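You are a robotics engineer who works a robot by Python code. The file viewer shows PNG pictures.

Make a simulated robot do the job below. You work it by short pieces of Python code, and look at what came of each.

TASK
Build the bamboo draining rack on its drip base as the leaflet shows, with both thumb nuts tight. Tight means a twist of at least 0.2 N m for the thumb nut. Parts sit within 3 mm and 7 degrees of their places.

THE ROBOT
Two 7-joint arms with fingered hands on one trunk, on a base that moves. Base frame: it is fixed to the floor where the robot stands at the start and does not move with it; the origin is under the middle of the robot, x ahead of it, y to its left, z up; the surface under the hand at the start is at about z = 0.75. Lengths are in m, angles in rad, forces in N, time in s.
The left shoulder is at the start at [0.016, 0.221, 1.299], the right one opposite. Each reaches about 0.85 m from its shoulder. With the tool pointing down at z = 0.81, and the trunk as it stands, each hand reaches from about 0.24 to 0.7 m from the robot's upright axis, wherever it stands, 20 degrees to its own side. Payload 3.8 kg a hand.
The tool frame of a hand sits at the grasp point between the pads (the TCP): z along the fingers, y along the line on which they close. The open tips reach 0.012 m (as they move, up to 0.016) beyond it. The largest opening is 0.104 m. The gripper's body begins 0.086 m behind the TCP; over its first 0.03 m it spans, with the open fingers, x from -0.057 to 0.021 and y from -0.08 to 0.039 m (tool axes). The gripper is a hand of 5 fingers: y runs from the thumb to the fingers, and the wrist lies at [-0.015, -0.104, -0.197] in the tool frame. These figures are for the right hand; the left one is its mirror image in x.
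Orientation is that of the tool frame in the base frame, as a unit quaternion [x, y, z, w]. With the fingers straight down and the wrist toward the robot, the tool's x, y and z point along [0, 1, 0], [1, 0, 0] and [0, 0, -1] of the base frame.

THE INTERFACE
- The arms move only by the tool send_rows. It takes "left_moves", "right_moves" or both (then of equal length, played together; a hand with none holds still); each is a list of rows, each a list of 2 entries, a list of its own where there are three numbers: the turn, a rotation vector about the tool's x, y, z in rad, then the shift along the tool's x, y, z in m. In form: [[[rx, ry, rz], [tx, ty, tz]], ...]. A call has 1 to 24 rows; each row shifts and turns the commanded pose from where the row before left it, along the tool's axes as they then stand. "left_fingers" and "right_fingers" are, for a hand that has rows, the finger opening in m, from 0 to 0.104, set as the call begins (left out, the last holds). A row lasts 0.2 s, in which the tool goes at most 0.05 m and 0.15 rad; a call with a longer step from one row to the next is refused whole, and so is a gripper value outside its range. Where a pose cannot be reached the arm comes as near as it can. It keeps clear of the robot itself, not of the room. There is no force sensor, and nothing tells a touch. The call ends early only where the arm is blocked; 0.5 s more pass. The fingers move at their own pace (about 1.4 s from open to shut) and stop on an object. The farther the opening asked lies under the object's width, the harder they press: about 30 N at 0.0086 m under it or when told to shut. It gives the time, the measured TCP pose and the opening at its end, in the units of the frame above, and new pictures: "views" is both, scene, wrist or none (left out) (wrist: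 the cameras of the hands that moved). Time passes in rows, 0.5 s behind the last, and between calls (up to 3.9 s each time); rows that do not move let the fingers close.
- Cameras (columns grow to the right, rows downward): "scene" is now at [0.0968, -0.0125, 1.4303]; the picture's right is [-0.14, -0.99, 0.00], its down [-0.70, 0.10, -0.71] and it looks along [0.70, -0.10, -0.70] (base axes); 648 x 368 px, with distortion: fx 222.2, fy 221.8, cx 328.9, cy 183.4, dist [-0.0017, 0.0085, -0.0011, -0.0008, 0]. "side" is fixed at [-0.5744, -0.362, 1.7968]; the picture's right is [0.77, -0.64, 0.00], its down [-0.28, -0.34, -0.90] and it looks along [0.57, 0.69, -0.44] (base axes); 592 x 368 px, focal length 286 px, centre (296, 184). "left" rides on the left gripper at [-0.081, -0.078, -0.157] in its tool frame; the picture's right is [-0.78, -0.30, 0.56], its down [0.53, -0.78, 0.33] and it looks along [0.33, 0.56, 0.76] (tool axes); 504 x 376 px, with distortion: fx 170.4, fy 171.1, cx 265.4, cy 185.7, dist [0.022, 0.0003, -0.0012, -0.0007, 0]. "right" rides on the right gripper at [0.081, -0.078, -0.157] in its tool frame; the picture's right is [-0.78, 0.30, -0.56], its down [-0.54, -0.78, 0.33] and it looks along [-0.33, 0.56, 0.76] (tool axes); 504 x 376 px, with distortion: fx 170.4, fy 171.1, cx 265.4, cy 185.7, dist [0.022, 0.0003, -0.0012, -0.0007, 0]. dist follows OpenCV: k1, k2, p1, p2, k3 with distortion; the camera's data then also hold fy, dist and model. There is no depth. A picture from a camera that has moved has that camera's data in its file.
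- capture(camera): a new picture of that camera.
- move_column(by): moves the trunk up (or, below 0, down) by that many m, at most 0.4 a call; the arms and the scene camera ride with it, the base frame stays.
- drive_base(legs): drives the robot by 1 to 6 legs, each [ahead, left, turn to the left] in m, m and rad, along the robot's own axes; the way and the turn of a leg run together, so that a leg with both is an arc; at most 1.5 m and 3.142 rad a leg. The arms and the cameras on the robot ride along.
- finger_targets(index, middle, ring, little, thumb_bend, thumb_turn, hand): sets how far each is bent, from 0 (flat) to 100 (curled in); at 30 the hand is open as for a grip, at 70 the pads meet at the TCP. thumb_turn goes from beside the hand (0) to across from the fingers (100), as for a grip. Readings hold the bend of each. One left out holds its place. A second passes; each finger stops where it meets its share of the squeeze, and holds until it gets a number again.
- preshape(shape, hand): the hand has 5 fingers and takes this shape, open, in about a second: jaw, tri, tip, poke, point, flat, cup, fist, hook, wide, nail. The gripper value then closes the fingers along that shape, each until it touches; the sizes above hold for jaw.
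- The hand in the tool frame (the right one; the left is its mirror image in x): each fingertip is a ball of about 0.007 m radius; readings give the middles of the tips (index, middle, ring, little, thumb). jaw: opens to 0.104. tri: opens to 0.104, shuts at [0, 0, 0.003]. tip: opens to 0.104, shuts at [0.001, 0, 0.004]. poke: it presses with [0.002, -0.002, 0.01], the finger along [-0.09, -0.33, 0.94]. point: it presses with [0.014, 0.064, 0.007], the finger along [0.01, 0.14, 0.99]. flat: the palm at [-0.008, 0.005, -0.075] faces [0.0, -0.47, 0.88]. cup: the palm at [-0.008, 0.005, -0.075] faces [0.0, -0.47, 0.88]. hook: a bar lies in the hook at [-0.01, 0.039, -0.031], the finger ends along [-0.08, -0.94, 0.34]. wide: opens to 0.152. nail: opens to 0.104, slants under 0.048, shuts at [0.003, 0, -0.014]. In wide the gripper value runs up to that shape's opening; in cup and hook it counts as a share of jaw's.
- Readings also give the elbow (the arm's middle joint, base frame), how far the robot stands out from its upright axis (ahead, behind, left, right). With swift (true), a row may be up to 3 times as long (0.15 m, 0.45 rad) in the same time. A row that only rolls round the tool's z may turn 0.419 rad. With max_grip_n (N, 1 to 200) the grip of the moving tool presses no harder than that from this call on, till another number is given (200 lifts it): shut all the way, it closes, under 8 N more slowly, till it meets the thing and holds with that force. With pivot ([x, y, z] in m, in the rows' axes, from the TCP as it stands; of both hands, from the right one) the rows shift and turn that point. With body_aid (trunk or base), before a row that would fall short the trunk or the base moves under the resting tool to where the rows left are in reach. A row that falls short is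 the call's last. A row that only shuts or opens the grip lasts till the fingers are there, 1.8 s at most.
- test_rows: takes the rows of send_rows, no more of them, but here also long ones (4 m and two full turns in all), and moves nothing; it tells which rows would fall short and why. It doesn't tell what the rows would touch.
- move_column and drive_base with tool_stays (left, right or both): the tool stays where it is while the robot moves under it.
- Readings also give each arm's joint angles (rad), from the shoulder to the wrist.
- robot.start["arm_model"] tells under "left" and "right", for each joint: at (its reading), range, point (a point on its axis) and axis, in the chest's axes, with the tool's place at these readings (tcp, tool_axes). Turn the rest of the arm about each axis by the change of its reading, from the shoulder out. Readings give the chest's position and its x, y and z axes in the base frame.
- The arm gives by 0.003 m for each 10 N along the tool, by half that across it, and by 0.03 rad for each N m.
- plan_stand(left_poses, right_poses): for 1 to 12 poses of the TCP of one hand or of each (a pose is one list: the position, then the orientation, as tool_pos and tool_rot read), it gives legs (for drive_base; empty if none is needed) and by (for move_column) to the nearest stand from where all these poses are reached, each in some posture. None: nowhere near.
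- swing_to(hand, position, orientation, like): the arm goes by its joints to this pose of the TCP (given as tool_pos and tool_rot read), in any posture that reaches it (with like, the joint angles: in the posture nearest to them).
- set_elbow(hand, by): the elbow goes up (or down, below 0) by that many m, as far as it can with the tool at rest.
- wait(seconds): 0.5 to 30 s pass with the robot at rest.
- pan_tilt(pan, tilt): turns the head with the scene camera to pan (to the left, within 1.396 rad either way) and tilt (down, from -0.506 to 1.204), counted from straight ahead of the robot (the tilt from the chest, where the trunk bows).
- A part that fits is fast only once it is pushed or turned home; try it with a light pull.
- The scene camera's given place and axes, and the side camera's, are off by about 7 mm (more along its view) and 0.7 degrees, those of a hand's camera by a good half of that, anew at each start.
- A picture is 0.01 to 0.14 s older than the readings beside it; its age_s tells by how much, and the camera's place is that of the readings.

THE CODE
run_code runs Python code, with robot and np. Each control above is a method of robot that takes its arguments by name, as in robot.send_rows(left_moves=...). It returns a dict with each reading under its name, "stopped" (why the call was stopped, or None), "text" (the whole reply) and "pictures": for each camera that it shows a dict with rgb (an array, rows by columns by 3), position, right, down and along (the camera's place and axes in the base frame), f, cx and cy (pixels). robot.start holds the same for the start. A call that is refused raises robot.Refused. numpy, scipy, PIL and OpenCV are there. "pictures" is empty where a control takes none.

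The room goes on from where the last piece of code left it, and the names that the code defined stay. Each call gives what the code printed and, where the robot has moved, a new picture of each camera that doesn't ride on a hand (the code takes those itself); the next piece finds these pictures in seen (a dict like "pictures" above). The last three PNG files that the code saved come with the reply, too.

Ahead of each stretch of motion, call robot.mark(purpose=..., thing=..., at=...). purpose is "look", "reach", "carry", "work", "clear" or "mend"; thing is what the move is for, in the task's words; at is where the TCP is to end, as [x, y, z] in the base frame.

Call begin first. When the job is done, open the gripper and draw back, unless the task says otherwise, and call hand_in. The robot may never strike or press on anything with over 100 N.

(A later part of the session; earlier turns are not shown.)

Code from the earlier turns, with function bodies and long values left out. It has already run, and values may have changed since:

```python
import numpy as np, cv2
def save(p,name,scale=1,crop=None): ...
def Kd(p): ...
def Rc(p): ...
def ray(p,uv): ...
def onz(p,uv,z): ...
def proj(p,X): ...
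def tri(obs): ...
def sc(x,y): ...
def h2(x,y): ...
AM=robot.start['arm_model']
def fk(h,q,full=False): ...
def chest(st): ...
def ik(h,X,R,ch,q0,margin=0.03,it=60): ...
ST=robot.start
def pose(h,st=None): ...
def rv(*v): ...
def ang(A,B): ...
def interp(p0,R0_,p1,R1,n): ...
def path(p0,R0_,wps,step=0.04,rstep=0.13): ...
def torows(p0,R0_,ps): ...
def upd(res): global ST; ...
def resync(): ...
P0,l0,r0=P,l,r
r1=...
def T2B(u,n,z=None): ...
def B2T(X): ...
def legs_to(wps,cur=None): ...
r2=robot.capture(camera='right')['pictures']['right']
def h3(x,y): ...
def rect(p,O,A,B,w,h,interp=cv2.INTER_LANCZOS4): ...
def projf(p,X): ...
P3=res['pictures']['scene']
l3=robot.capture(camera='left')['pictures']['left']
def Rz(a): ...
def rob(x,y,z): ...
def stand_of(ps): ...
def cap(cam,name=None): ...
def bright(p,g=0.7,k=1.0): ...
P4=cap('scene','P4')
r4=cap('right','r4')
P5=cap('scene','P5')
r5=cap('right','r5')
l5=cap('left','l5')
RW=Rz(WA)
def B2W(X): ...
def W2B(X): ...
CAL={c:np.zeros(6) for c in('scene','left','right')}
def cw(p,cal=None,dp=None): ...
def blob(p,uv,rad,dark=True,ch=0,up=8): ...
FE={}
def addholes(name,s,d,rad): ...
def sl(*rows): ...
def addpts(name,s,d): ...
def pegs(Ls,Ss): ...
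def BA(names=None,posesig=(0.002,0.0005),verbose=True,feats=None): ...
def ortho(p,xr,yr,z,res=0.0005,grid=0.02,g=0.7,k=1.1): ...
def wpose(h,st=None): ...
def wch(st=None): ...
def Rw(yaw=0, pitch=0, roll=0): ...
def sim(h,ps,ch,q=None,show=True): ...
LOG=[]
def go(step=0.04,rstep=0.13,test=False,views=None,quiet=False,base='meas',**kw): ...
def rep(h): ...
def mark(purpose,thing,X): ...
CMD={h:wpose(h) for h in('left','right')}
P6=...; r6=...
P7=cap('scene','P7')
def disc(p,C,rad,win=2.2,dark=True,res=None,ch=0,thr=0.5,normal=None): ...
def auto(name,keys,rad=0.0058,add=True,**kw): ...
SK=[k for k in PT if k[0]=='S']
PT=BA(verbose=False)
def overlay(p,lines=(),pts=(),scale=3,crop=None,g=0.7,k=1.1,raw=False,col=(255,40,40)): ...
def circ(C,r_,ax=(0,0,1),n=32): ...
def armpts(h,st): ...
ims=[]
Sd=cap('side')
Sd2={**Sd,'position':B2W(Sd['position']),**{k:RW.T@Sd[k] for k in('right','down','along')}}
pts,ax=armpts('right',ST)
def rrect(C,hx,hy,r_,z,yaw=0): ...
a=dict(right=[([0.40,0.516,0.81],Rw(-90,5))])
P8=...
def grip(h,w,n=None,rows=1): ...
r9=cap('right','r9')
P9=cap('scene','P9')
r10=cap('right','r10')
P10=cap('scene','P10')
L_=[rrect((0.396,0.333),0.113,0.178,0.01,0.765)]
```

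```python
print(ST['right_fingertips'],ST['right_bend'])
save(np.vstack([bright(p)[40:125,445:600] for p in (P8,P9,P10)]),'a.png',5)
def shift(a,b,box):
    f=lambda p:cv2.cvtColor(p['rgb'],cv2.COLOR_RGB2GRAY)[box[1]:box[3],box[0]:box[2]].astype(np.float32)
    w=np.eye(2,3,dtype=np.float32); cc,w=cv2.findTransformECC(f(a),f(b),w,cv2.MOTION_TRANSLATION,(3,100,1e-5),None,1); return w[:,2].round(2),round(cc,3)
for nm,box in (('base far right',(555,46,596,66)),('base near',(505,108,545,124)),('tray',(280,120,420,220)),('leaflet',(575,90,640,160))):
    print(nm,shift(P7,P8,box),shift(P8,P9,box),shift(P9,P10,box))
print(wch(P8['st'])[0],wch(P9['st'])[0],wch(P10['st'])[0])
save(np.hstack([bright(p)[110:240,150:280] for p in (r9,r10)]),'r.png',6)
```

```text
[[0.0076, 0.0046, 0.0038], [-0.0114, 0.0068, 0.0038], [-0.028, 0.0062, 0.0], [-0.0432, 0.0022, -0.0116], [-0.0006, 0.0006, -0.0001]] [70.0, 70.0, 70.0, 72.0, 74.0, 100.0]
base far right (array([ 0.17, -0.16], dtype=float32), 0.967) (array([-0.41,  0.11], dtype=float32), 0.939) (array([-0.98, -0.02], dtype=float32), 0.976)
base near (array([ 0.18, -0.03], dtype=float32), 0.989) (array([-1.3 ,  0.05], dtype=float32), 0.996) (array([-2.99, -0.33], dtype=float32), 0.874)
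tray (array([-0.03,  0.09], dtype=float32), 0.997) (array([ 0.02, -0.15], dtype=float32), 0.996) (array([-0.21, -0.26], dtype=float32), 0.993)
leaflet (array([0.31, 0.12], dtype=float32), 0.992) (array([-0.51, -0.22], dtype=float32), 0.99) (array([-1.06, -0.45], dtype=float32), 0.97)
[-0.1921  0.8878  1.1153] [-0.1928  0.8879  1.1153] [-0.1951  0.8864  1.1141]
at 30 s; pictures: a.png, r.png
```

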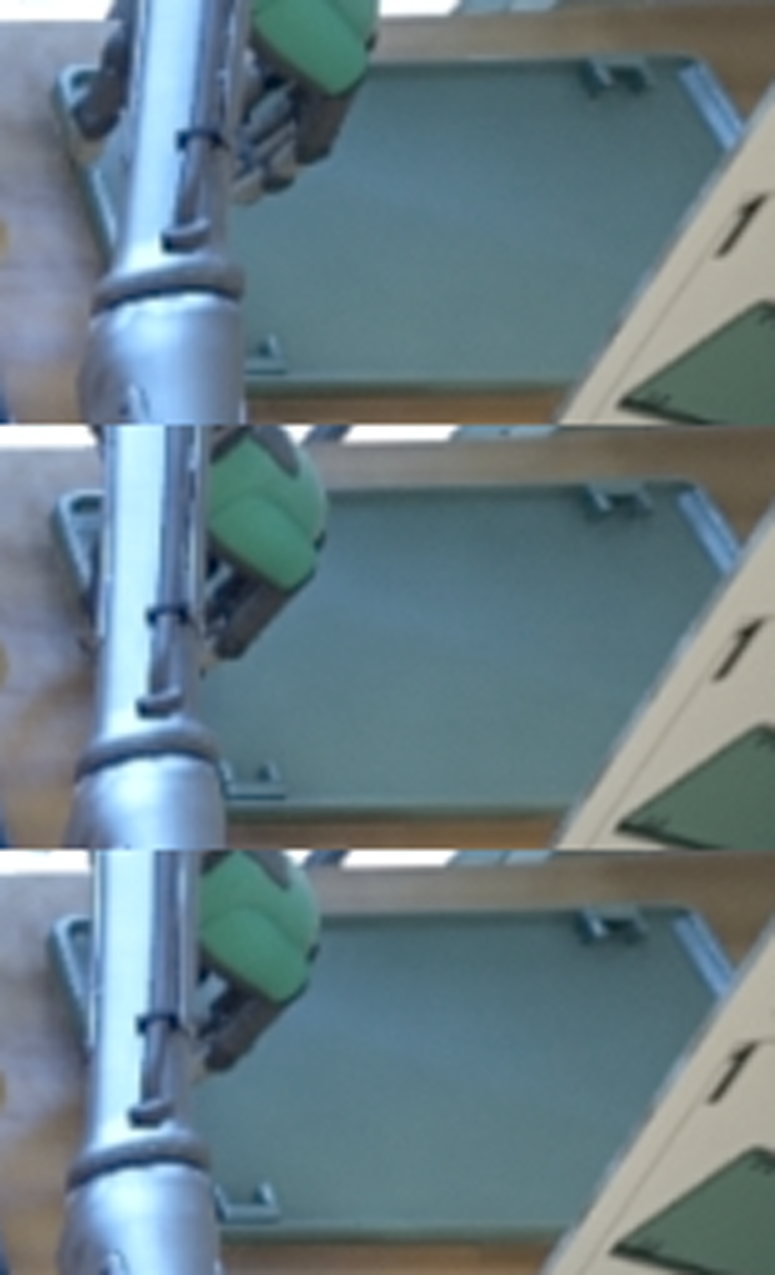

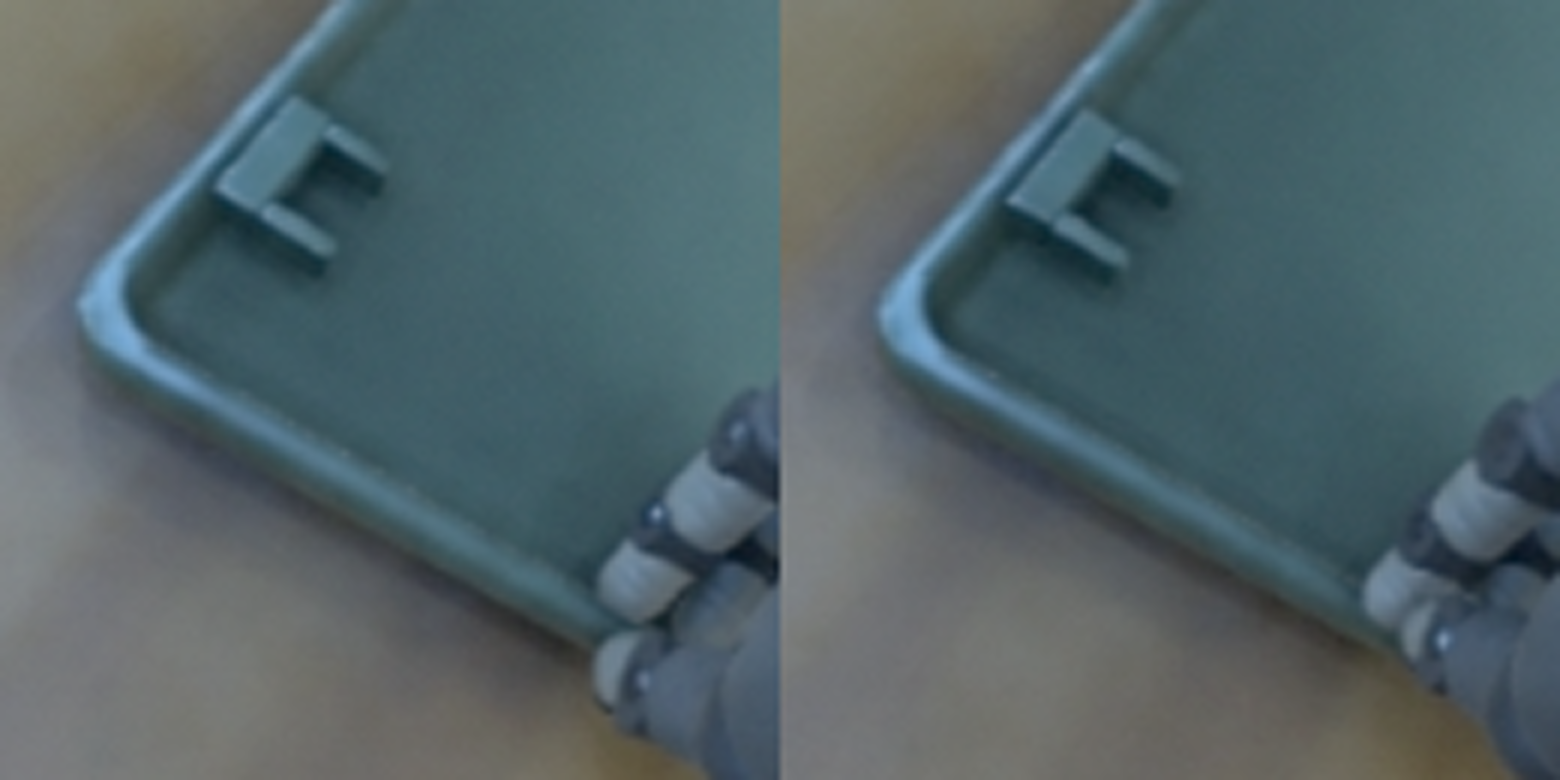

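```python
import time
X,e=tri([(cw(P7),h2(1205,100)),(cw(P5),h2(952,313)),(cw(P4),h2(877,213)),(cw(l3),h2(478,152)),(cw(P3),h2(533,341))]); print('leaflet top left',X,e)
X,e=tri([(cw(r6),h2(808,167)),(cw(P4),h2(1186,205)),(cw(P3),h2(809,311)),(cw(r2),h3(628,317))]); print('leaflet top right',X,e)
print('gusset foot',onz(cw(r0),[h2(158,100),h2(35,287),h2(199,64)],0.757),onz(cw(r1),[h2(108,312),h2(42,479)],0.757))
print('knee bar',onz(cw(P7),[(263,274),(392,274),(328,268)],0.72))
X,e=tri([(cw(r4),h3(733,167)),(cw(r5),h3(797,180)),(cw(P3),h2(440,172))]); print('handle end',X,e)
X,e=tri([(cw(r4),h3(643,394)),(cw(r5),h3(672,451)),(cw(P4),h2(710,141)),(cw(P5),h2(735,193))]); print('lower pane corner',X,e)
X,e=tri([(cw(r4),h3(657,349)),(cw(r5),h3(693,402)),(cw(P4),h2(715,113)),(cw(P5),h2(742,165))]); print('sash corner',X,e)
print('dine',PT['dine'],B2W(np.r_[ST['robot x, y, heading'][:2],0]))
for p in (P5,P7):
    c,R_=wch(p['st']); print(c-B2W(np.r_[p['st']['robot x, y, heading'][:2],0]),np.arcsin(R_[0,2]),cw(p)['position'])
```

```text
leaflet top left [0.1849 0.5427 1.0139] [array([0.5, 0.1]), array([ 0.2, -0.4]), array([-0.4, -0.3]), array([-0.4, -0.4]), array([0.3, 0.8])]
leaflet top right [0.1896 0.1272 1.0161] [array([-0.1, -1.2]), array([1.5, 0.1]), array([-0.2,  0.1]), array([-1.7,  0.4])]
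gusset foot [[0.216  0.4574 0.757 ]
 [0.2245 0.2093 0.757 ]
 [0.225  0.5395 0.757 ]] [[0.2154 0.4566 0.757 ]
 [0.2245 0.2053 0.757 ]]
knee bar [[-0.0636  1.0187  0.72  ]
 [-0.0687  0.7556  0.72  ]
 [-0.0547  0.8862  0.72  ]]
handle end [0.5406 0.6961 1.1298] [array([-1.3,  0.4]), array([ 1.6, -0.3]), array([ 0. , -0.2])]
lower pane corner [0.6067 0.7239 0.8608] [array([-0.2, -0. ]), array([0.3, 0. ]), array([0.1, 0. ]), array([-0.1, -0. ])]
sash corner [0.6018 0.7199 0.9227] [array([-0.2,  0.3]), array([-0.2, -0.6]), array([ 0.2, -0. ]), array([0.2, 0.1])]
dine [0.1211 1.2078 0.779 ] [-0.2183  0.8836  0.    ]
[-0.0208  0.0037  1.2988] 0.02227283573606552 [-0.1313  0.887   1.413 ]
[0.0258 0.0042 1.1153] 0.18713751857644362 [-0.0677  0.8861  1.2094]
at 30 s; pictures: none, as the robot has not moved
```

```python
TRK=[(0.087,-0.021,0.022),(0,-0.021,0.022),(-0.18,0.0258,0.187),(-0.30,0.06,0.32)]
def chest_at(X,Y,hdg,col):
    t=np.array(sorted(TRK)); dx=np.interp(col,t[:,0],t[:,1]); pit=np.interp(col,t[:,0],t[:,2]); Rh=Rz(np.radians(hdg))
    return np.array([X,Y,1.2988+col*1.02 if col<0 else 1.2988+col])+Rh@[dx,0,0],Rh@rv(0,pit,0)
def dbox(P_,lo,hi): 
    d=np.maximum(np.maximum(np.array(lo)-P_,P_-np.array(hi)),0); return np.linalg.norm(d,axis=-1)
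def dseg2(P2_,a,b):
    a=np.array(a);b=np.array(b);t=np.clip(((P2_-a)@(b-a))/((b-a)@(b-a)),0,1); return np.linalg.norm(P2_-a-t[:,None]*(b-a),axis=1)
def dleaf(P_):
    dy=np.maximum(np.maximum(0.125-P_[:,1],P_[:,1]-0.543),0); d1=np.hypot(dseg2(P_[:,[0,2]],(0.03,0.757),(0.188,1.016)),dy)
    dy=np.maximum(np.maximum(0.2-P_[:,1],P_[:,1]-0.46),0); d2=np.hypot(dseg2(P_[:,[0,2]],(0.225,0.757),(0.165,0.975)),dy)
    return np.minimum(d1,d2)
OBST={'wall':((0.575,-1,0),(0.7,0.13,2)),'window':((0.588,-1,0),(0.7,2,2)),'handle':((0.535,0.68,1.12),(0.6,0.73,1.3)),'dine':((-1.3,1.205,0.68),(0.125,2,0.78)),'table':((0,0,0.7),(0.57,1.075,0.755))}
OBST_ARM={'traylow':((0.03,0.59,0.7),(0.34,1.05,0.81)),'longpegs':((0.305,0.86,0.7),(0.318,0.995,0.867)),'cup':((0.268,0.635,0.7),(0.315,0.682,0.862))}
def spheres(h,q,ch):
    x,R_,pts,ax=fk(h,q,True); pts=pts@ch[1].T+ch[0]; x=ch[1]@x+ch[0]; R_=ch[1]@R_; ax=ax@ch[1].T; s=1 if h=='right' else -1
    A=[];N=[]
    def seg(a,b,r_,n,nm):
        for t in np.linspace(0,1,n): A.append([*(a+(b-a)*t),r_]);N.append(nm)
    seg(pts[2],pts[3],0.045,5,'upper'); seg(pts[3]-0.015*ax[3],pts[3]+0.015*ax[3],0.06,2,'elbow'); seg(pts[3],pts[4],0.036,4,'fore'); seg(pts[4],pts[5],0.028,8,'fore')
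    seg(pts[5]-0.02*ax[5],pts[5]+0.02*ax[5],0.036,2,'wrist'); seg(pts[6],pts[6],0.042,1,'wrist')
    T=lambda v:x+R_@(np.array(v)*[s,1,1])
    seg(T([0.081,-0.078,-0.157]),T([0.081,-0.078,-0.157]),0.024,1,'cam'); seg(T([-0.017,-0.045,-0.125]),T([-0.017,0.0,-0.075]),0.04,3,'palm')
    return np.array(A),N
def clear(h,q,ch,robot_too=True):
    A,N=spheres(h,q,ch); P_=A[:,:3]; best=(9,'')
    ds={k:dbox(P_,*v) for k,v in OBST.items()}; ds['leaflet']=dleaf(P_)
    for k,v in OBST_ARM.items(): d=dbox(P_,*v); d[[n in('palm',) for n in N]]=9; ds[k]=d
    if robot_too:
        Pc=(P_-ch[0])@ch[1]; d=np.maximum(np.hypot(Pc[:,0]-0.0,Pc[:,1])-0.165,Pc[:,2]-0.0); d[[n=='upper' for n in N]]=9; ds['self']=d+0.01
    for k,d in ds.items():
        d=d-A[:,3]; i=d.argmin()
        if d[i]<best[0]: best=(d[i],N[i]+'-'+k)
    return best
def sweep(h,X,R_,ch,q0=None,n=9,ds=0.12):
    """postures along the elbow's self-motion"""
    q0=np.array([0.5,0.3,-0.2,1.5,0,-1.3,0.2]) if q0 is None else q0
    out=[]
    for dq7 in (0,1.5,-1.5):
        q,e=ik(h,X,R_,ch,np.array(q0)+[0,0,0,0,0,0,dq7],it=80)
        if e<1e-3: break
    if e>1e-3: return [],e
    out.append(q); rg=np.array(AM[h]['range'])
    for sg in (1,-1):
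        qq=q.copy(); prev=None
        for k in range(n):
            x,r_,pts,axs=fk(h,qq,True); J=np.vstack([np.cross(axs,x-pts).T,axs.T]); nv=np.linalg.svd(J)[2][-1]
            if prev is None: nv=nv*sg*np.sign(nv[2])
            elif nv@prev<0: nv=-nv
            prev=nv; qn=qq+nv*ds*2
            if ((qn<rg[:,0]+.03)|(qn>rg[:,1]-.03)).any(): break
            qq,e=ik(h,X,R_,ch,qn,it=10)
            if e>1e-3: break
            out.append(qq)
    return out,0
def bestq(h,X,R_,ch,q0=None):
    qs,e=sweep(h,np.array(X,float),R_,ch,q0)
    if not qs: return None,(-e,'reach')
    cs=[clear(h,q,ch) for q in qs]; i=int(np.argmax([min(c[0],0.05)-1e-4*k for k,c in enumerate(cs)])); return qs[i],cs[i]
places={'railR':(0.396,0.205,0.785),'railL':(0.396,0.465,0.785),'slat1':(0.471,0.335,0.79),'slat2':(0.421,0.335,0.79),'slat3':(0.371,0.335,0.79),'slat4':(0.321,0.335,0.79),
 'cup':(0.471,0.26,0.87),'Lfar':(0.471,0.335,0.885),'p2R':(0.421,0.26,0.84),'p3L':(0.371,0.41,0.84),'p4R':(0.321,0.26,0.84),'p4L':(0.321,0.41,0.84)}
def table(items,stand,cols,yaws,h='left',**kw):
    for nm,X in items.items():
        for col in cols:
            ch=chest_at(*stand,col); s=f'{nm:6s}{col:6.2f} '
            for y in yaws:
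                q,c=bestq(h,X,Rw(y,**kw),ch); s+=f'|{y:4d}:{c[0]*1e3:4.0f} {c[1][:12]:12s}'
            print(s)
t0=time.time(); table(places,(-0.16,0.86,-90),(-0.18,),(0,-45,-90,-135,-180)); print(time.time()-t0)
```

```text
railR  -0.18 |   0:  -8 reach       | -45:  52 elbow-leafle| -90:  48 elbow-leafle|-135: -60 reach       |-180:-127 reach       
railL  -0.18 |   0:  63 wrist-leafle| -45:  65 palm-table  | -90:  61 elbow-longpe|-135:  51 elbow-longpe|-180:  37 wrist-window
slat1  -0.18 |   0:  61 elbow-cup   | -45:  65 palm-window | -90:  49 wrist-window|-135: -25 reach       |-180: -88 reach       
slat2  -0.18 |   0:  67 elbow-cup   | -45:  63 elbow-cup   | -90:  51 elbow-cup   |-135:  35 wrist-window|-180: -54 reach       
slat3  -0.18 |   0:  39 wrist-leafle| -45:  54 elbow-cup   | -90:  70 palm-table  |-135:  58 elbow-cup   |-180: -21 reach       
slat4  -0.18 |   0:  -4 wrist-leafle| -45:  11 cam-leaflet | -90:  41 cam-leaflet |-135:  69 elbow-cup   |-180:  53 elbow-leafle
cup    -0.18 |   0:  46 elbow-leafle| -45:  58 elbow-cup   | -90:  50 wrist-window|-135: -60 reach       |-180:-116 reach       
Lfar   -0.18 |   0:  60 elbow-cup   | -45:  63 elbow-cup   | -90:  48 wrist-window|-135:  -9 reach       |-180: -70 reach       
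p2R    -0.18 |   0:  49 elbow-leafle| -45:  59 elbow-cup   | -90:  60 elbow-cup   |-135: -29 reach       |-180: -94 reach       
p3L    -0.18 |   0:  -4 elbow-cup   | -45:  49 cam-leaflet | -90:  51 elbow-longpe|-135:  51 elbow-cup   |-180:  61 wrist-window
p4R    -0.18 |   0: -15 wrist-leafle| -45:   3 cam-leaflet | -90:  31 cam-leaflet |-135:  55 elbow-leafle|-180: -37 reach       
p4L    -0.18 |   0: -20 fore-leaflet| -45:   3 cam-leaflet | -90:  31 cam-leaflet |-135:  59 elbow-longpe|-180:  51 elbow-cup   
3.779094934463501
at 30 s; pictures: none, as the robot has not moved
```

```python
picks={'railA':(0.233,1.036,0.785),'railB':(0.056,0.857,0.785),'S1':(0.239,0.815,0.778),'S2':(0.195,0.768,0.778),'S3':(0.157,0.804,0.778),'S4':(0.116,0.792,0.778),'barA':(0.136,0.994,0.77),'barB':(0.083,0.738,0.77),'nut1':(0.051,0.66,0.77),'nut2':(0.07,0.611,0.77),'L1':(0.312,0.987,0.86),'p1':(0.273,0.967,0.815),'p7':(0.312,0.748,0.815),'cup':(0.292,0.658,0.85)}
sv=dict(OBST_ARM); 
table(picks,(-0.16,0.86,-90),(-0.18,-0.09,0.0),(45,0,-45,-90,-135,-180))
```

```text
railA  -0.18 |  45: -21 reach       |   0:-152 reach       | -45: -97 reach       | -90: -37 reach       |-135:  41 elbow-self  |-180: -28 reach       
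railA  -0.09 |  45:  65 palm-table  |   0:-152 reach       | -45: -82 reach       | -90: -24 reach       |-135:  48 elbow-self  |-180:  34 wrist-longpe
railA   0.00 |  45:  65 palm-table  |   0: -85 reach       | -45: -52 reach       | -90:  24 elbow-self  |-135:  61 elbow-self  |-180:  34 wrist-longpe
railB  -0.18 |  45: -80 reach       |   0: -57 reach       | -45: -40 reach       | -90:-145 reach       |-135: -86 reach       |-180: -70 reach       
railB  -0.09 |  45: -16 reach       |   0:  -5 reach       | -45: -71 cam-self    | -90: -35 cam-self    |-135: -64 reach       |-180: -13 reach       
railB   0.00 |  45: -47 wrist-self  |   0: -82 wrist-self  | -45: -70 cam-self    | -90: -36 cam-self    |-135: -26 reach       |-180:  27 palm-self   
S1     -0.18 |  45: -90 reach       |   0: -99 reach       | -45: -62 reach       | -90: -12 reach       |-135:  23 wrist-longpe|-180:  44 cam-longpegs
S1     -0.09 |  45: -34 reach       |   0: -21 reach       | -45: -34 reach       | -90:  29 elbow-self  |-135:  23 wrist-longpe|-180:  44 cam-longpegs
S1      0.00 |  45:  56 cam-cup     |   0:  58 palm-table  | -45:  15 elbow-self  | -90:  40 wrist-longpe|-135:  23 wrist-longpe|-180:  44 cam-longpegs
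S2     -0.18 |  45: -73 reach       |   0:-112 reach       | -45: -90 reach       | -90: -34 reach       |-135:  54 wrist-longpe|-180:  52 cam-longpegs
S2     -0.09 |  45:  40 elbow-self  |   0: -25 reach       | -45: -32 reach       | -90:  16 elbow-self  |-135:  54 wrist-longpe|-180:  52 cam-longpegs
S2      0.00 |  45:  58 palm-table  |   0:  52 fore-self   | -45:  24 elbow-self  | -90:  58 palm-table  |-135:  54 wrist-longpe|-180:  52 cam-longpegs
S3     -0.18 |  45: -93 reach       |   0:-103 reach       | -45:-118 reach       | -90: -62 reach       |-135: -17 reach       |-180: -14 reach       
S3     -0.09 |  45: -15 reach       |   0: -28 reach       | -45: -71 reach       | -90: -38 reach       |-135:  39 elbow-self  |-180:  58 palm-table  
S3      0.00 |  45:  58 palm-table  |   0:  24 wrist-self  | -45:  43 cam-self    | -90:  -3 reach       |-135:  58 palm-table  |-180:  58 palm-table  
S4     -0.18 |  45: -84 reach       |   0: -92 reach       | -45: -79 reach       | -90: -87 reach       |-135: -43 reach       |-180: -38 reach       
S4     -0.09 |  45: -10 reach       |   0: -22 reach       | -45: -80 reach       | -90: -55 reach       |-135:  11 elbow-self  |-180:  58 palm-table  
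S4      0.00 |  45:  40 wrist-self  |   0: -13 wrist-self  | -45:  12 cam-self    | -90: -18 reach       |-135:  58 palm-table  |-180:  58 palm-table  
barA   -0.18 |  45: -54 reach       |   0: -64 reach       | -45:  40 cam-self    | -90:-110 reach       |-135: -62 reach       |-180: -46 reach       
barA   -0.09 |  45:  27 wrist-self  |   0: -38 reach       | -45:  32 cam-self    | -90: -87 reach       |-135: -42 reach       |-180: -17 reach       
barA    0.00 |  45:  26 wrist-self  |   0: -12 reach       | -45:  31 cam-self    | -90: -52 reach       |-135: -10 reach       |-180:  27 elbow-self  
barB   -0.18 |  45: -48 reach       |   0: -70 reach       | -45: -87 reach       | -90: -96 reach       |-135: -63 reach       |-180: -42 reach       
barB   -0.09 |  45: -70 fore-self   |   0: -22 fore-self   | -45: -17 reach       | -90: -36 reach       |-135:  50 palm-table  |-180:  50 palm-table  
barB    0.00 |  45:  -8 fore-self   |   0: -13 wrist-self  | -45:  -4 wrist-self  | -90:  -1 cam-self    |-135:  50 palm-table  |-180:  50 palm-table  
nut1   -0.18 |  45:  45 cam-leaflet |   0: -31 reach       | -45: -75 reach       | -90:-105 reach       |-135: -67 reach       |-180: -25 reach       
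nut1   -0.09 |  45:  45 cam-leaflet |   0:   8 fore-self   | -45:  -4 wrist-self  | -90: -16 reach       |-135:  50 palm-table  |-180:  50 palm-table  
nut1    0.00 |  45: -76 elbow-self  |   0:  31 wrist-self  | -45:   3 wrist-self  | -90:  20 cam-self    |-135:  50 palm-table  |-180:  50 palm-table  
nut2   -0.18 |  45:  29 cam-leaflet |   0: -14 reach       | -45: -66 reach       | -90: -91 reach       |-135: -41 reach       |-180:  11 palm-leaflet
nut2   -0.09 |  45:  29 cam-leaflet |   0:   0 elbow-self  | -45:  40 palm-leaflet| -90:  28 palm-leaflet|-135:  16 palm-leaflet|-180:  11 palm-leaflet
nut2    0.00 |  45: -78 elbow-self  |   0:  46 palm-leaflet| -45:  40 palm-leaflet| -90:  28 palm-leaflet|-135:  16 palm-leaflet|-180:  11 palm-leaflet
L1     -0.18 |  45: -34 reach       |   0: -83 elbow-self  | -45: -37 elbow-self  | -90:  52 elbow-self  |-135:  -6 reach       |-180: -69 reach       
L1     -0.09 |  45: -12 reach       |   0: -79 reach       | -45: -45 reach       | -90:  48 elbow-self  |-135: 100 elbow-self  |-180: -21 reach       
L1      0.00 |  45: 114 wrist-longpe|   0: -51 reach       | -45: -30 reach       | -90:  52 elbow-self  |-135: 104 elbow-self  |-180: 118 wrist-longpe
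p1     -0.18 |  45: -57 reach       |   0: -96 reach       | -45: -76 reach       | -90: -17 reach       |-135:  61 wrist-longpe|-180: -37 reach       
p1     -0.09 |  45: -13 reach       |   0: -90 reach       | -45: -66 reach       | -90:  -8 reach       |-135:  61 wrist-longpe|-180:  63 wrist-longpe
p1      0.00 |  45:  85 cam-longpegs|   0: -55 reach       | -45: -41 reach       | -90:  33 elbow-self  |-135:  61 wrist-longpe|-180:  63 wrist-longpe
p7     -0.18 |  45:-108 reach       |   0: -71 reach       | -45: -36 reach       | -90:  68 wrist-longpe|-135:  81 cam-longpegs|-180:  89 elbow-longpe
p7     -0.09 |  45: -20 elbow-self  |   0: -12 reach       | -45:  75 elbow-self  | -90:  68 wrist-longpe|-135:  81 cam-longpegs|-180:  94 wrist-cup   
p7      0.00 |  45:  62 elbow-self  |   0:  61 elbow-self  | -45:  76 wrist-longpe| -90:  68 wrist-longpe|-135:  81 cam-longpegs|-180:  94 wrist-cup   
cup    -0.18 |  45: -89 reach       |   0: -58 reach       | -45: -58 reach       | -90:  -2 reach       |-135:  61 elbow-longpe|-180:  65 elbow-longpe
cup    -0.09 |  45: -44 elbow-self  |   0: -10 reach       | -45: -16 reach       | -90: 107 wrist-cup   |-135: 105 wrist-cup   |-180: 107 wrist-cup   
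cup     0.00 |  45: -19 elbow-self  |   0:  20 cam-leaflet | -45:  89 cam-leaflet | -90: 107 wrist-cup   |-135: 105 wrist-cup   |-180: 107 wrist-cup
at 30 s; pictures: none, as the robot has not moved
```

```python
mark('clear','drip base',[0.37,0.56,0.88])
go(right=[([0.40,0.512,0.80],Rw(-90,3),0.013),([0.37,0.56,0.88],Rw(-85,5))],rf=0.04)
r11=cap('right','r11')
mark('clear','drip base',[0.37,0.56,1.06])
res=upd(robot.move_column(by=0.18,tool_stays='left')); print(wch()[0],np.arcsin(wch()[1][0,2]),ST['trunk travel left (down, up)']); rep('left');rep('right')
a=dict(right=[([0.13,0.71,1.0],Rw(20,0))],left=[([0.236,1.036,0.88],Rw(-90))],lf=0.04)
for h in('left','right'):
    o=sim(h,path(*wpose(h),a[h]),wch()); print(min(clear(h,x[0],wch()) for x in o))
go(test=True,**a)
```

```text
right at [0.37   0.5657 0.8719] err mm [ 0.   5.7 -8.1] rot mrad [12.  3.  6.] grip 0.0407 elbow [0.049 0.674 0.894] q [ 0.85 -0.03  0.02  1.55 -0.72 -1.94  1.14]
[-0.2399  0.8874  1.2999] 0.02150742206621208 [-0.369, 0.087]
left at [0.3384 1.0686 0.9595] err mm [-1.6 -1.4 -0.5] rot mrad [-1. -4.  1.] grip 0.1039 elbow [-0.067  1.17   1.044] q [ 0.41  0.24 -0.26  1.7   0.15 -1.38  0.29]
right at [0.3714 0.564  1.0525] err mm [  1.4   4.  172.5] rot mrad [15.  8.  8.] grip 0.0407 elbow [0.031 0.699 1.119] q [ 0.83 -0.12  0.16  1.27 -0.84 -1.78  1.15]
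left maxerr 0.0 q [ 0.44  0.47 -0.42  1.46  1.19 -1.47 -1.25] elbow [-0.0662  1.2282  1.0665] wrist [0.251  1.1405 1.0773]
(np.float64(0.11126182465979309), 'elbow-self')
right maxerr 0.0 q [-0.19  0.03  0.01  2.48  0.24 -1.65 -0.26] elbow [-0.2322  0.6579  1.0075] wrist [0.037  0.6602 1.1972]
(np.float64(-0.012892873269751089), 'elbow-self')
TEST 15 rows: ['every row is in reach']
at 35 s; pictures: scene, side
```

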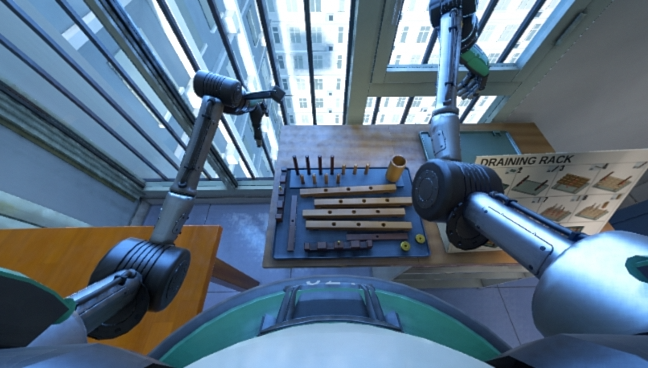

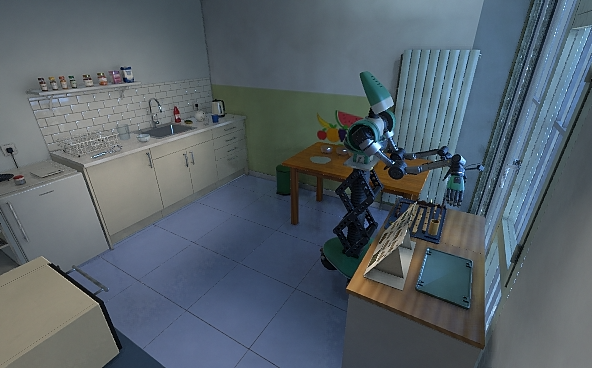

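```python
CMD['right']=wpose('right')
a=dict(right=[([0.135,0.73,0.98],Rw(25,0))],left=[([0.236,1.036,0.87],Rw(-90))],lf=0.04)
if go(test=True,**a):
    mark('reach','cross rail',[0.236,1.036,0.87]); go(**a)
    l12=cap('left','l12'); r12=cap('right','r12'); P12=cap('scene','P12')
    save(bright(l12),'l.png',2.5); save(bright(r12),'r.png',2.5); save(bright(P12),'a.png',5,(190,100,420,280))
    print(ST['left_fingertips'])
```

```text
TEST 15 rows: ['every row is in reach']
left at [0.2361 1.0362 0.8727] err mm [0.1 0.2 2.7] rot mrad [-2.  6. -3.] grip 0.0401 elbow [-0.064  1.225  1.066] q [ 0.44  0.46 -0.42  1.43  1.18 -1.46 -1.26]
right at [0.1338 0.7289 0.9791] err mm [-1.2 -1.1 -0.9] rot mrad [-4. -6.  0.] grip 0.0409 elbow [-0.219  0.528  1.042] q [-0.16  0.5  -0.16  2.43  0.45 -1.43  0.1 ]
[[-0.0059, 0.0276, 0.0044], [0.0104, 0.0276, 0.0039], [0.0267, 0.028, 0.0005], [0.042, 0.0297, -0.0119], [-0.0002, -0.0273, 0.0035]]
at 39 s; pictures: scene, side, l.png, r.png, a.png
```

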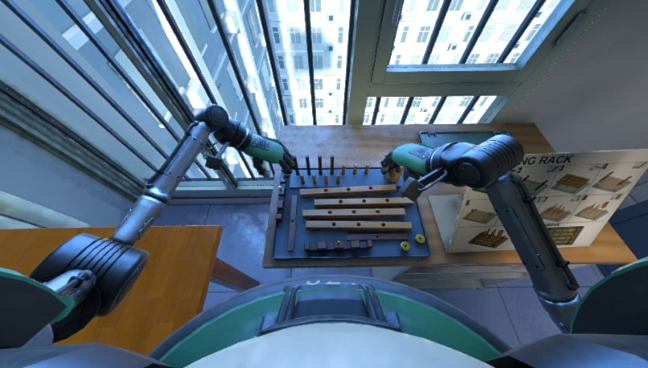

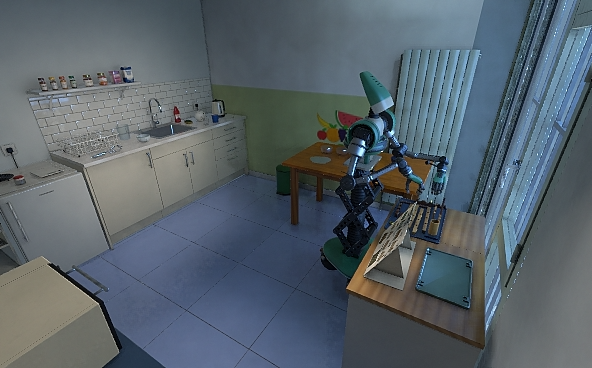

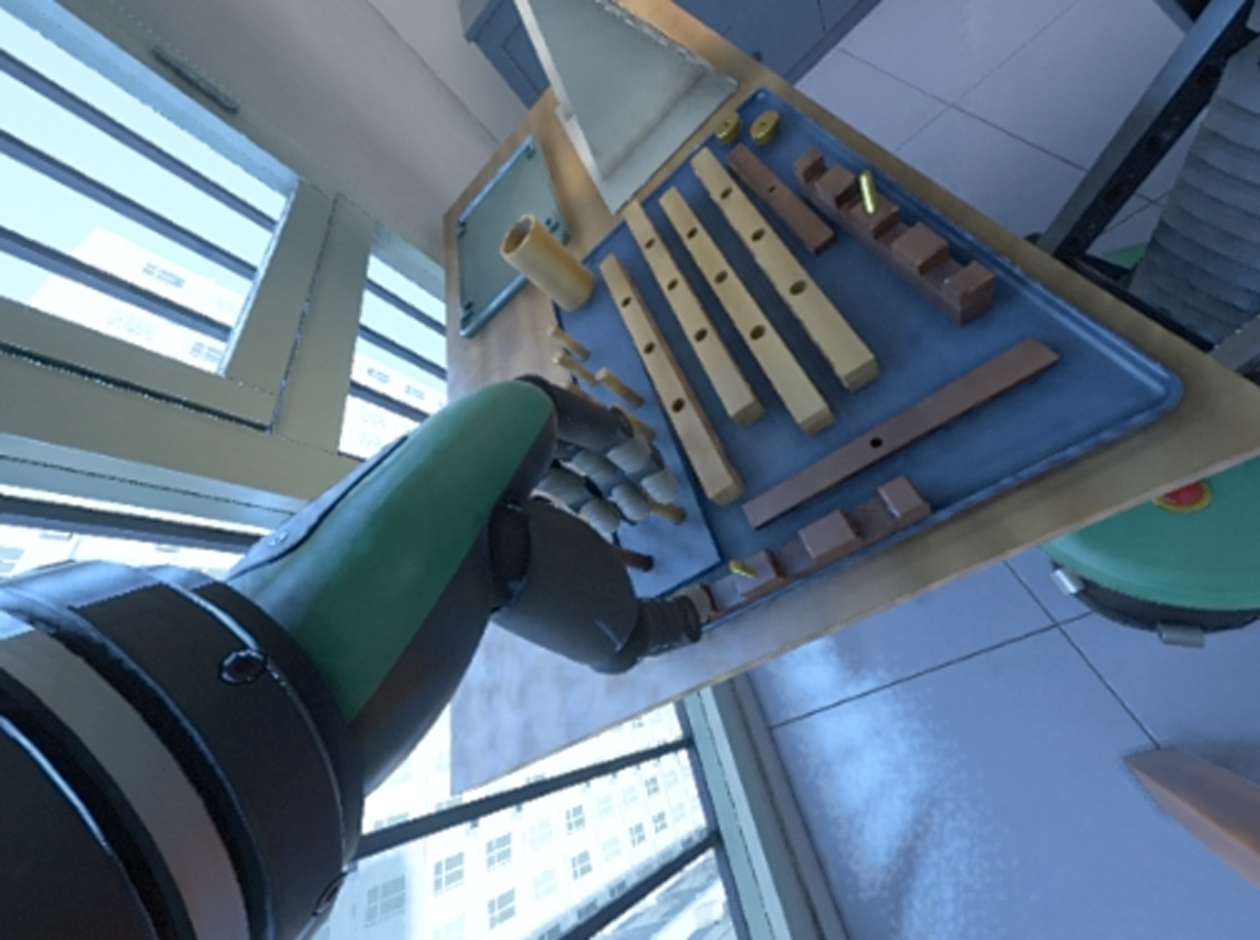

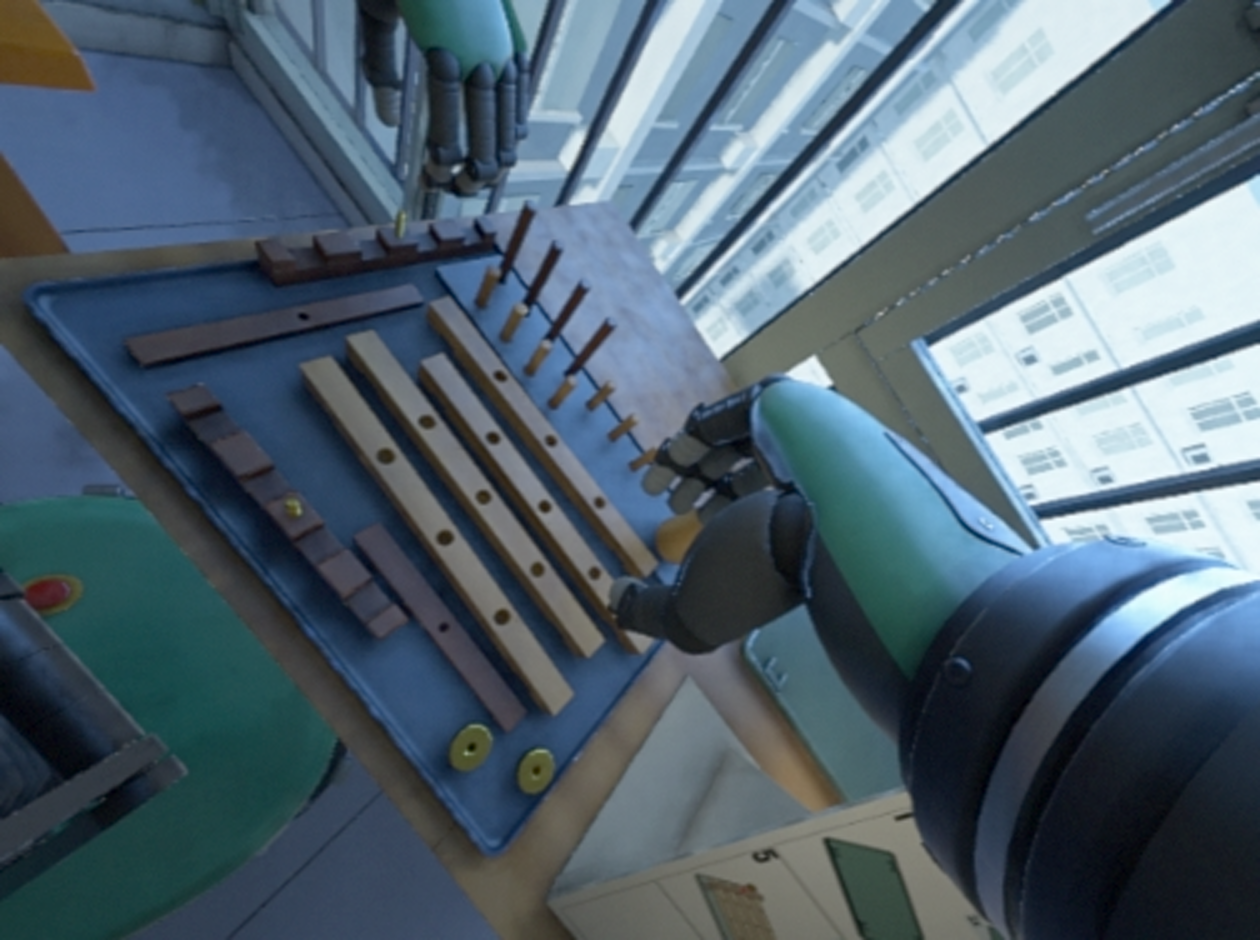

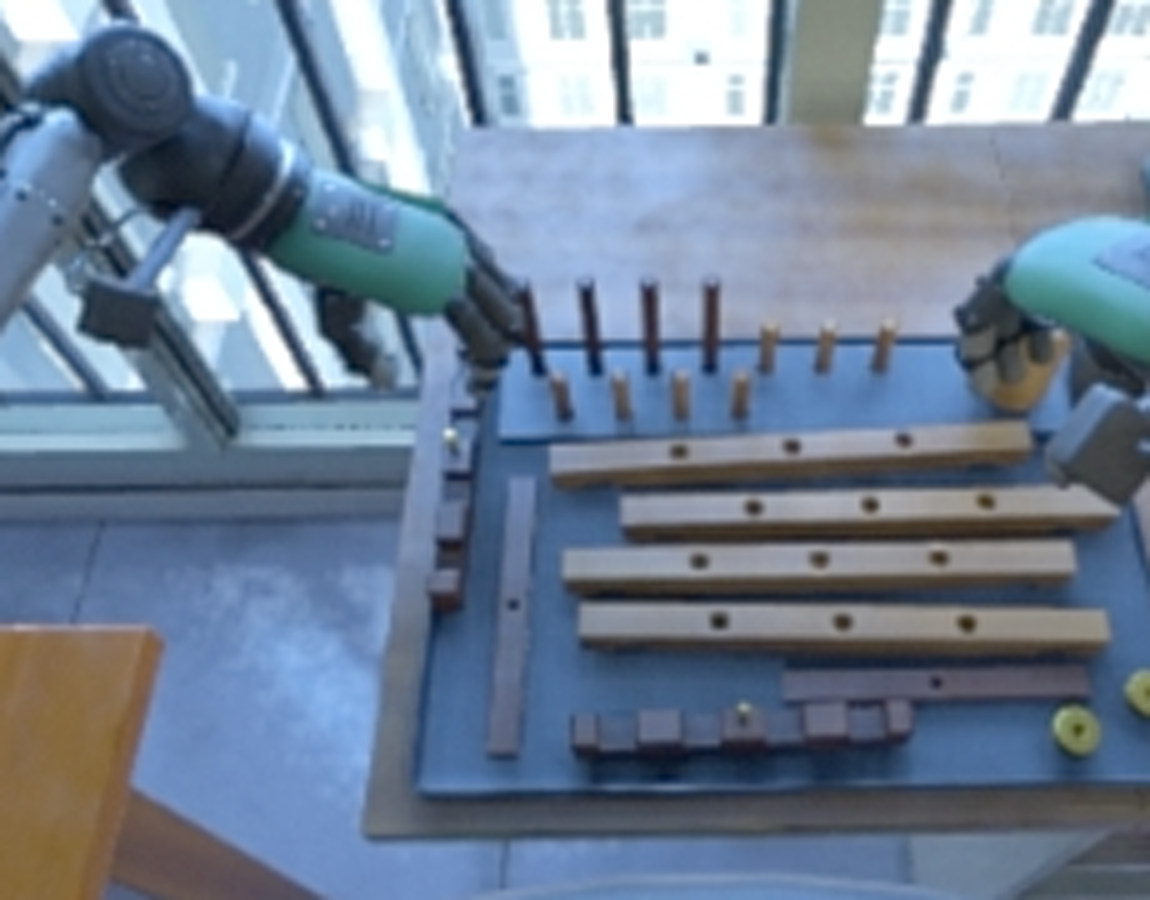

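```python
auto('l12',SK);auto('r12',SK);auto('P12',SK)
for n in('l12','r12','P12','P7','l5','l4','r4','P5'):
    auto(n,['barA','barB'] if n not in('l5','r4') else (['barA'] if n=='l5' else ['barB']),rad=0.0034,win=2.6)
auto('r12',['nut1','nut2'],rad=0.003,win=2.6)
addpts('r12',2.5,{'cupx':(0,0),'tfl':(610,202),'win':(908,345),'dine':(88,72)}); del FE['cupx']; del FE['dine']['r12']
addpts('l12',2.5,{'win':(218,374),'tfr':(443,216),'tfl':(450,795),'sash':(272,432),'cup':(519,233)})
addpts('r12',2.5,{'sash':(858,330)}); addpts('r4',3,{'sash':(657,349)}); addpts('r5',3,{'sash':(693,402)})
PT=BA()
def tipsW(h,st):
    X,R_=wpose(h,st); return X+np.array(st[h+'_fingertips'])@R_.T
def tipcirc(p,h):
    c=cw(p); return [circ(t,0.007,(t-c['position'])/np.linalg.norm(t-c['position'])) for t in tipsW(h,p['st'])]
save(np.hstack([overlay(l12,tipcirc(l12,'left'),[],7,(205,160,305,270)),overlay(r12,tipcirc(r12,'right'),[],7,(220,160,320,270))]),'a.png')
save(overlay(r12,tipcirc(r12,'left'),[],8,(90,0,230,125)),'b.png')
for k,v in PT.items(): print(k,v,end='; ')
```

```text
l12 S1a:[-1.2  3.9] a0.99 S1b:[-0.7  3.8] a0.89 S1c:[-0.7  2.4] a0.82 S2a:[-0.7  3.3] a0.95 S2b:[-0.4  2.8] a0.83 S2c:[-0.6  2.1] a0.82 S3a:[-0.6  3.8] a1.00 S3b:[-0.4  3.5] a0.92 S3c:[-0.6  2.3] a0.86 S4a:[-0.4  3.6] a1.00 S4b:[-0.6  2.9] a0.93 S4c:[-1.4  0.1] a0.88
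r12 S1a:[-1.4  0.4] a0.92 S1b:[-1.5  0.9] a0.94 S1c:[-1.5  1.6] a0.91 S2a:[-1.   0.7] a0.99 S2b:[-0.9  1.5] a0.96 S2c:[-1.3  1.6] a0.97 S3a:[-0.6  0.5] a1.08 S3b:[-0.6  1. ] a1.09 S3c:[-1.1  1.6] a1.03 S4a:[-0.4  0.4] a1.05 S4b:[-0.5  1.2] a1.02 S4c:[-1.5  2. ] a1.04
P12 S1a:[0.4 0.3] a0.83 S1b:[0.  0.1] a0.85 S1c:[1.  0.3] a0.85 S2a:[-0.1  0.1] a0.86 S2b:[0.2 0.2] a0.85 S2c:[0.5 0.1] a0.83 S3a:[-0.   0.3] a0.84 S3b:[0.6 0.1] a0.94 S3c:[0.3 0.3] a0.81 S4a:[0.1 0.3] a0.85 S4b:[0.4 0.5] a0.83 S4c:[-0.4  0.6] a0.83
l12 barA:[-0.3  4.4] a0.91 barB:[-0.8  0.8] a0.79
r12 barA:[-0.  -0.9] a0.84 barB:[-0.9  1.7] a0.89
P12 barA:[0.2 0.5] a0.94 barB:[0.5 0. ] a0.89
P7 barA:[ 0.2 -0.1] a0.81 barB:[ 0.2 -0.1] a0.82
l5 barA:[ 0.1 -0.2] a0.95
l4 barA:[-0.   0.1] a0.87 barB:[ 0.2 -0.1] a0.83
r4 barB:[-0.1  0.1] a0.83
P5 barA:[0.  0.3] a0.89 barB:[ 0.3 -0.1] a0.91
r12 nut1:[-0.6  2. ] a0.74 nut2:[0.9 2.8] a0.78
scene [ 5.5  7.7  9.2 -1.2 -1.  -0.5] +- [2.4 2.4 2.2 1.6 1.5 1.7]
left [-6.2 -0.7 -4.8  0.6  0.7  6. ] +- [2.2 2.  2.2 1.1 0.9 1.4]
right [-6.3  4.3  1.3  3.   2.  -1. ] +- [2.2 2.3 2.1 1.  1.2 1.3]
P12 rms 0.07 [-0.1  0.2 -0.3  0.  -0.  -0. ] []
P4 rms 0.21 [-0.3 -0.9 -1.1 -0.6  0.1 -0.4] []
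P5 rms 0.26 [-0.2 -0.1  0.3 -0.1 -0.   0.1] [('dine', [-0.6, -1.0])]
P6 rms 0.08 [-0.  -0.1  0.   0.1 -0.  -0.1] []
P7 rms 0.09 [ 0.3  0.  -0.2  0.   0.1 -0. ] []
l12 rms 0.26 [-0.4 -0.3 -1.9  0.  -0.2 -0.1] []
l4 rms 0.21 [ 1.  -1.1  1.2 -0.7 -1.4 -1. ] []
l5 rms 0.25 [-0.8  1.   0.4 -0.3  0.1 -0. ] []
l6 rms 0.36 [ 0.2 -0.   2.   0.2 -0.   0.1] [('tfl', [-0.3, 1.4])]
r12 rms 0.4 [-0.  -2.   0.6  0.1  0.   0.9] [('win', [0.8, -0.9]), ('sash', [-1.2, 1.5])]
r4 rms 0.18 [ 0.7 -0.4  0.6  0.2  0.4 -0.2] []
r5 rms 0.27 [ 0.2  1.4  0.7  0.2  0.2 -0.5] []
r6 rms 0.21 [ 0.6 -0.1 -1.5 -0.1 -0.  -0.2] []
S1a [0.2365 0.8916 0.7773]; S1b [0.2394 0.8167 0.7771]; S1c [0.2427 0.7418 0.7769]; S2a [0.1944 0.8442 0.777 ]; S2b [0.195  0.7691 0.7768]; S2c [0.1955 0.6942 0.777 ]; S3a [0.1573 0.8797 0.7773]; S3b [0.1569 0.8047 0.7772]; S3c [0.1566 0.7296 0.777 ]; S4a [0.1176 0.8684 0.7771]; S4b [0.1153 0.7935 0.7769]; S4c [0.1136 0.7182 0.7763]; barB [0.0816 0.739  0.7623]; nut1 [0.0502 0.6609 0.7673]; barA [0.1368 0.9962 0.762 ]; nut2 [0.0706 0.6124 0.7676]; L1 [0.3128 0.9889 0.8615]; L2 [0.3124 0.949  0.8622]; L3 [0.3118 0.9088 0.8629]; L4 [0.3115 0.8688 0.8624]; p1 [0.2743 0.9687 0.8152]; p2 [0.2742 0.929  0.8154]; p3 [0.2741 0.889  0.8155]; p4 [0.2735 0.8488 0.816 ]; p5 [0.3101 0.8292 0.8146]; p6 [0.3118 0.7888 0.8135]; p7 [0.3126 0.7485 0.8132]; cup [0.2916 0.6592 0.8571]; win [0.5949 0.6772 0.9684]; tfl [0.5734 1.0731 0.747 ]; studB [0.0524 0.8568 0.8121]; studA [0.2344 1.0369 0.8085]; tnl [0.0037 1.0749 0.7471]; dine [0.1219 1.2107 0.7748]; tfr [0.5668 0.0058 0.7478]; seam [0.5713 0.6224 0.7443]; sash [0.6055 0.7199 0.9191];
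at 39 s; pictures: a.png, b.png
```

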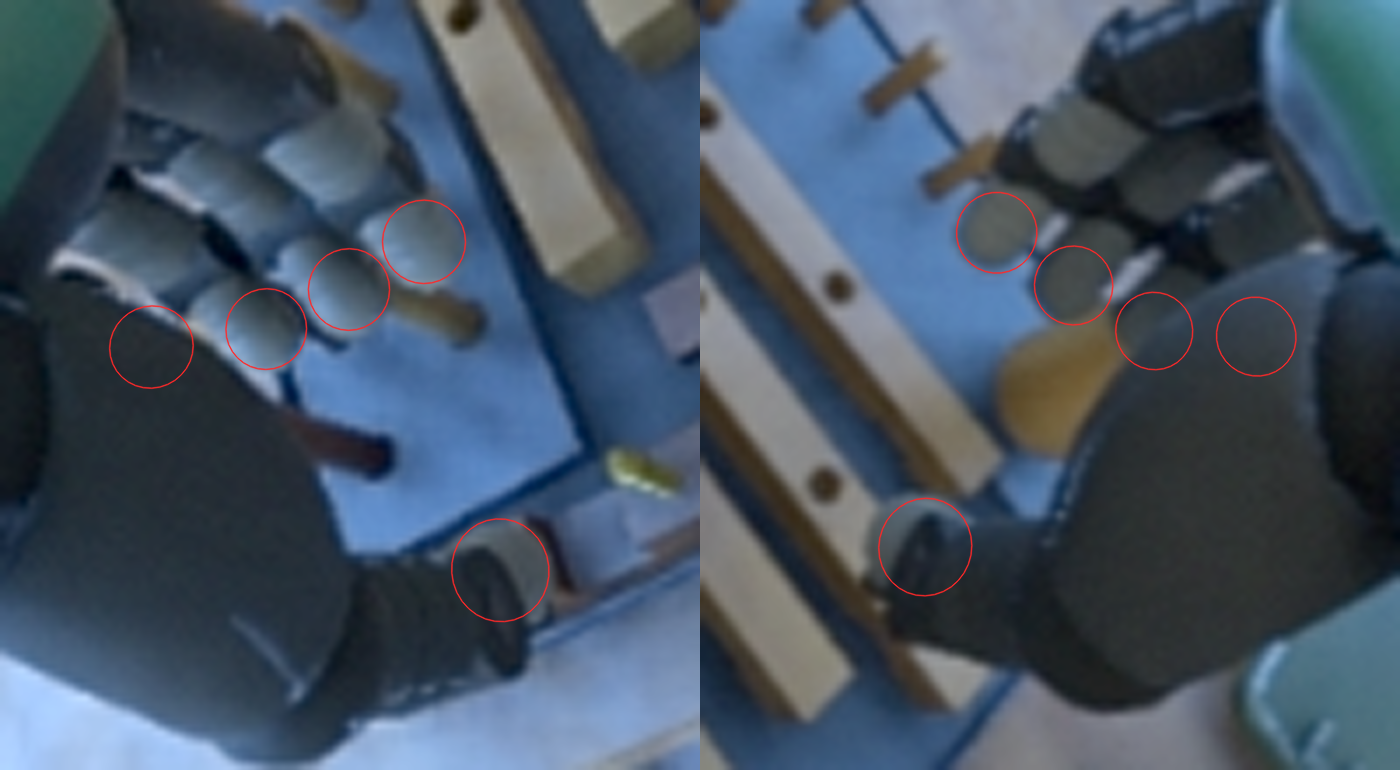

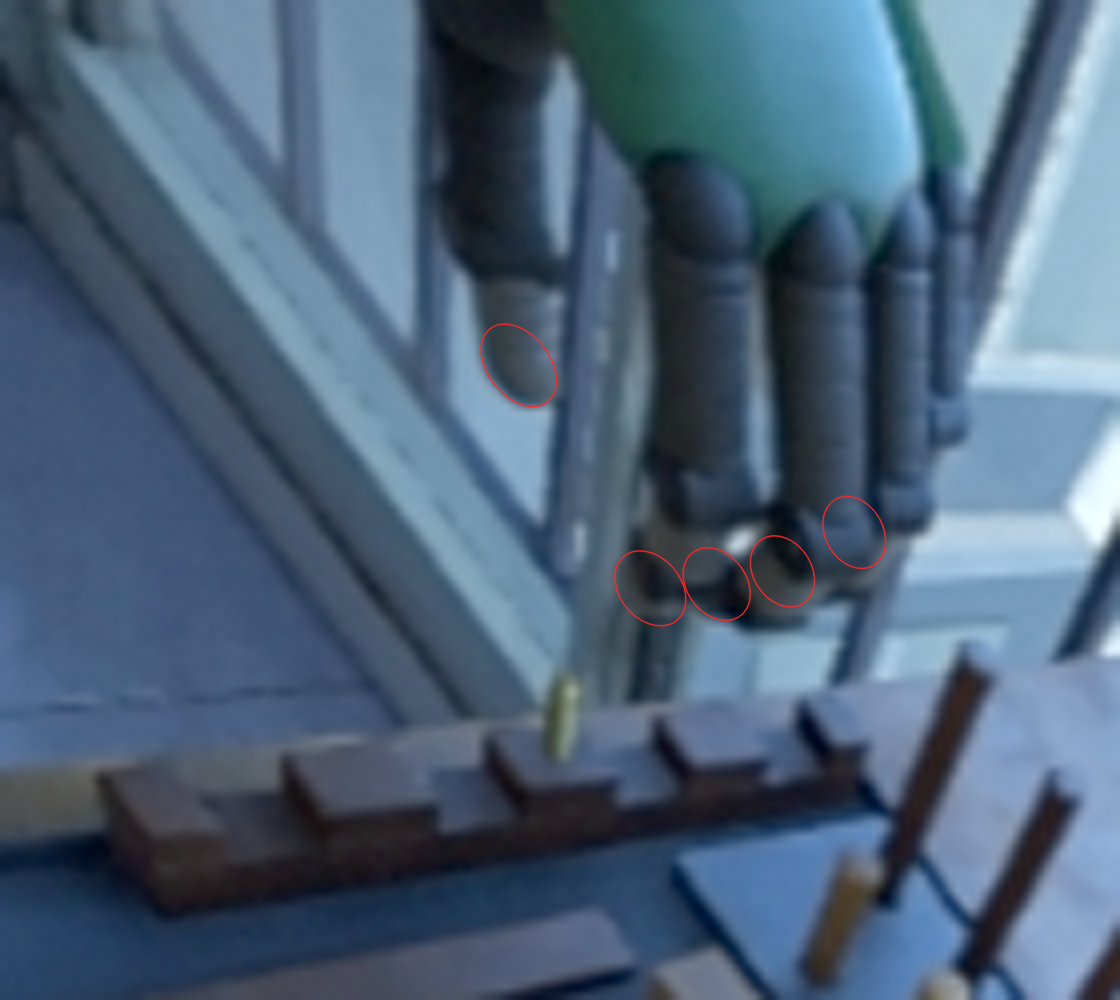

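```python
def rectW(p,O,A,B,res=0.0002,g=0.6,k=1.15):
    w=int(np.linalg.norm(A)/res);h=int(np.linalg.norm(B)/res)
    return bright(rect(cw(p),np.array(O,float),np.array(A,float),np.array(B,float),w,h,cv2.INTER_CUBIC),g,k)
a=[rectW(p,(0.072,0.98,0.786),(0,-0.24,0),(-0.04,0,0)) for p in (l5,r12,l12,r4,P7)]
a+=[rectW(r4,(0.0435,0.98,0.815),(0,-0.24,0),(0,0,-0.065))]
save(np.vstack(a),'a.png')
save(bright(l12,0.6,1.15),'b.png',8,(280,30,440,230))
```

```text
at 39 s; pictures: a.png, b.png
```

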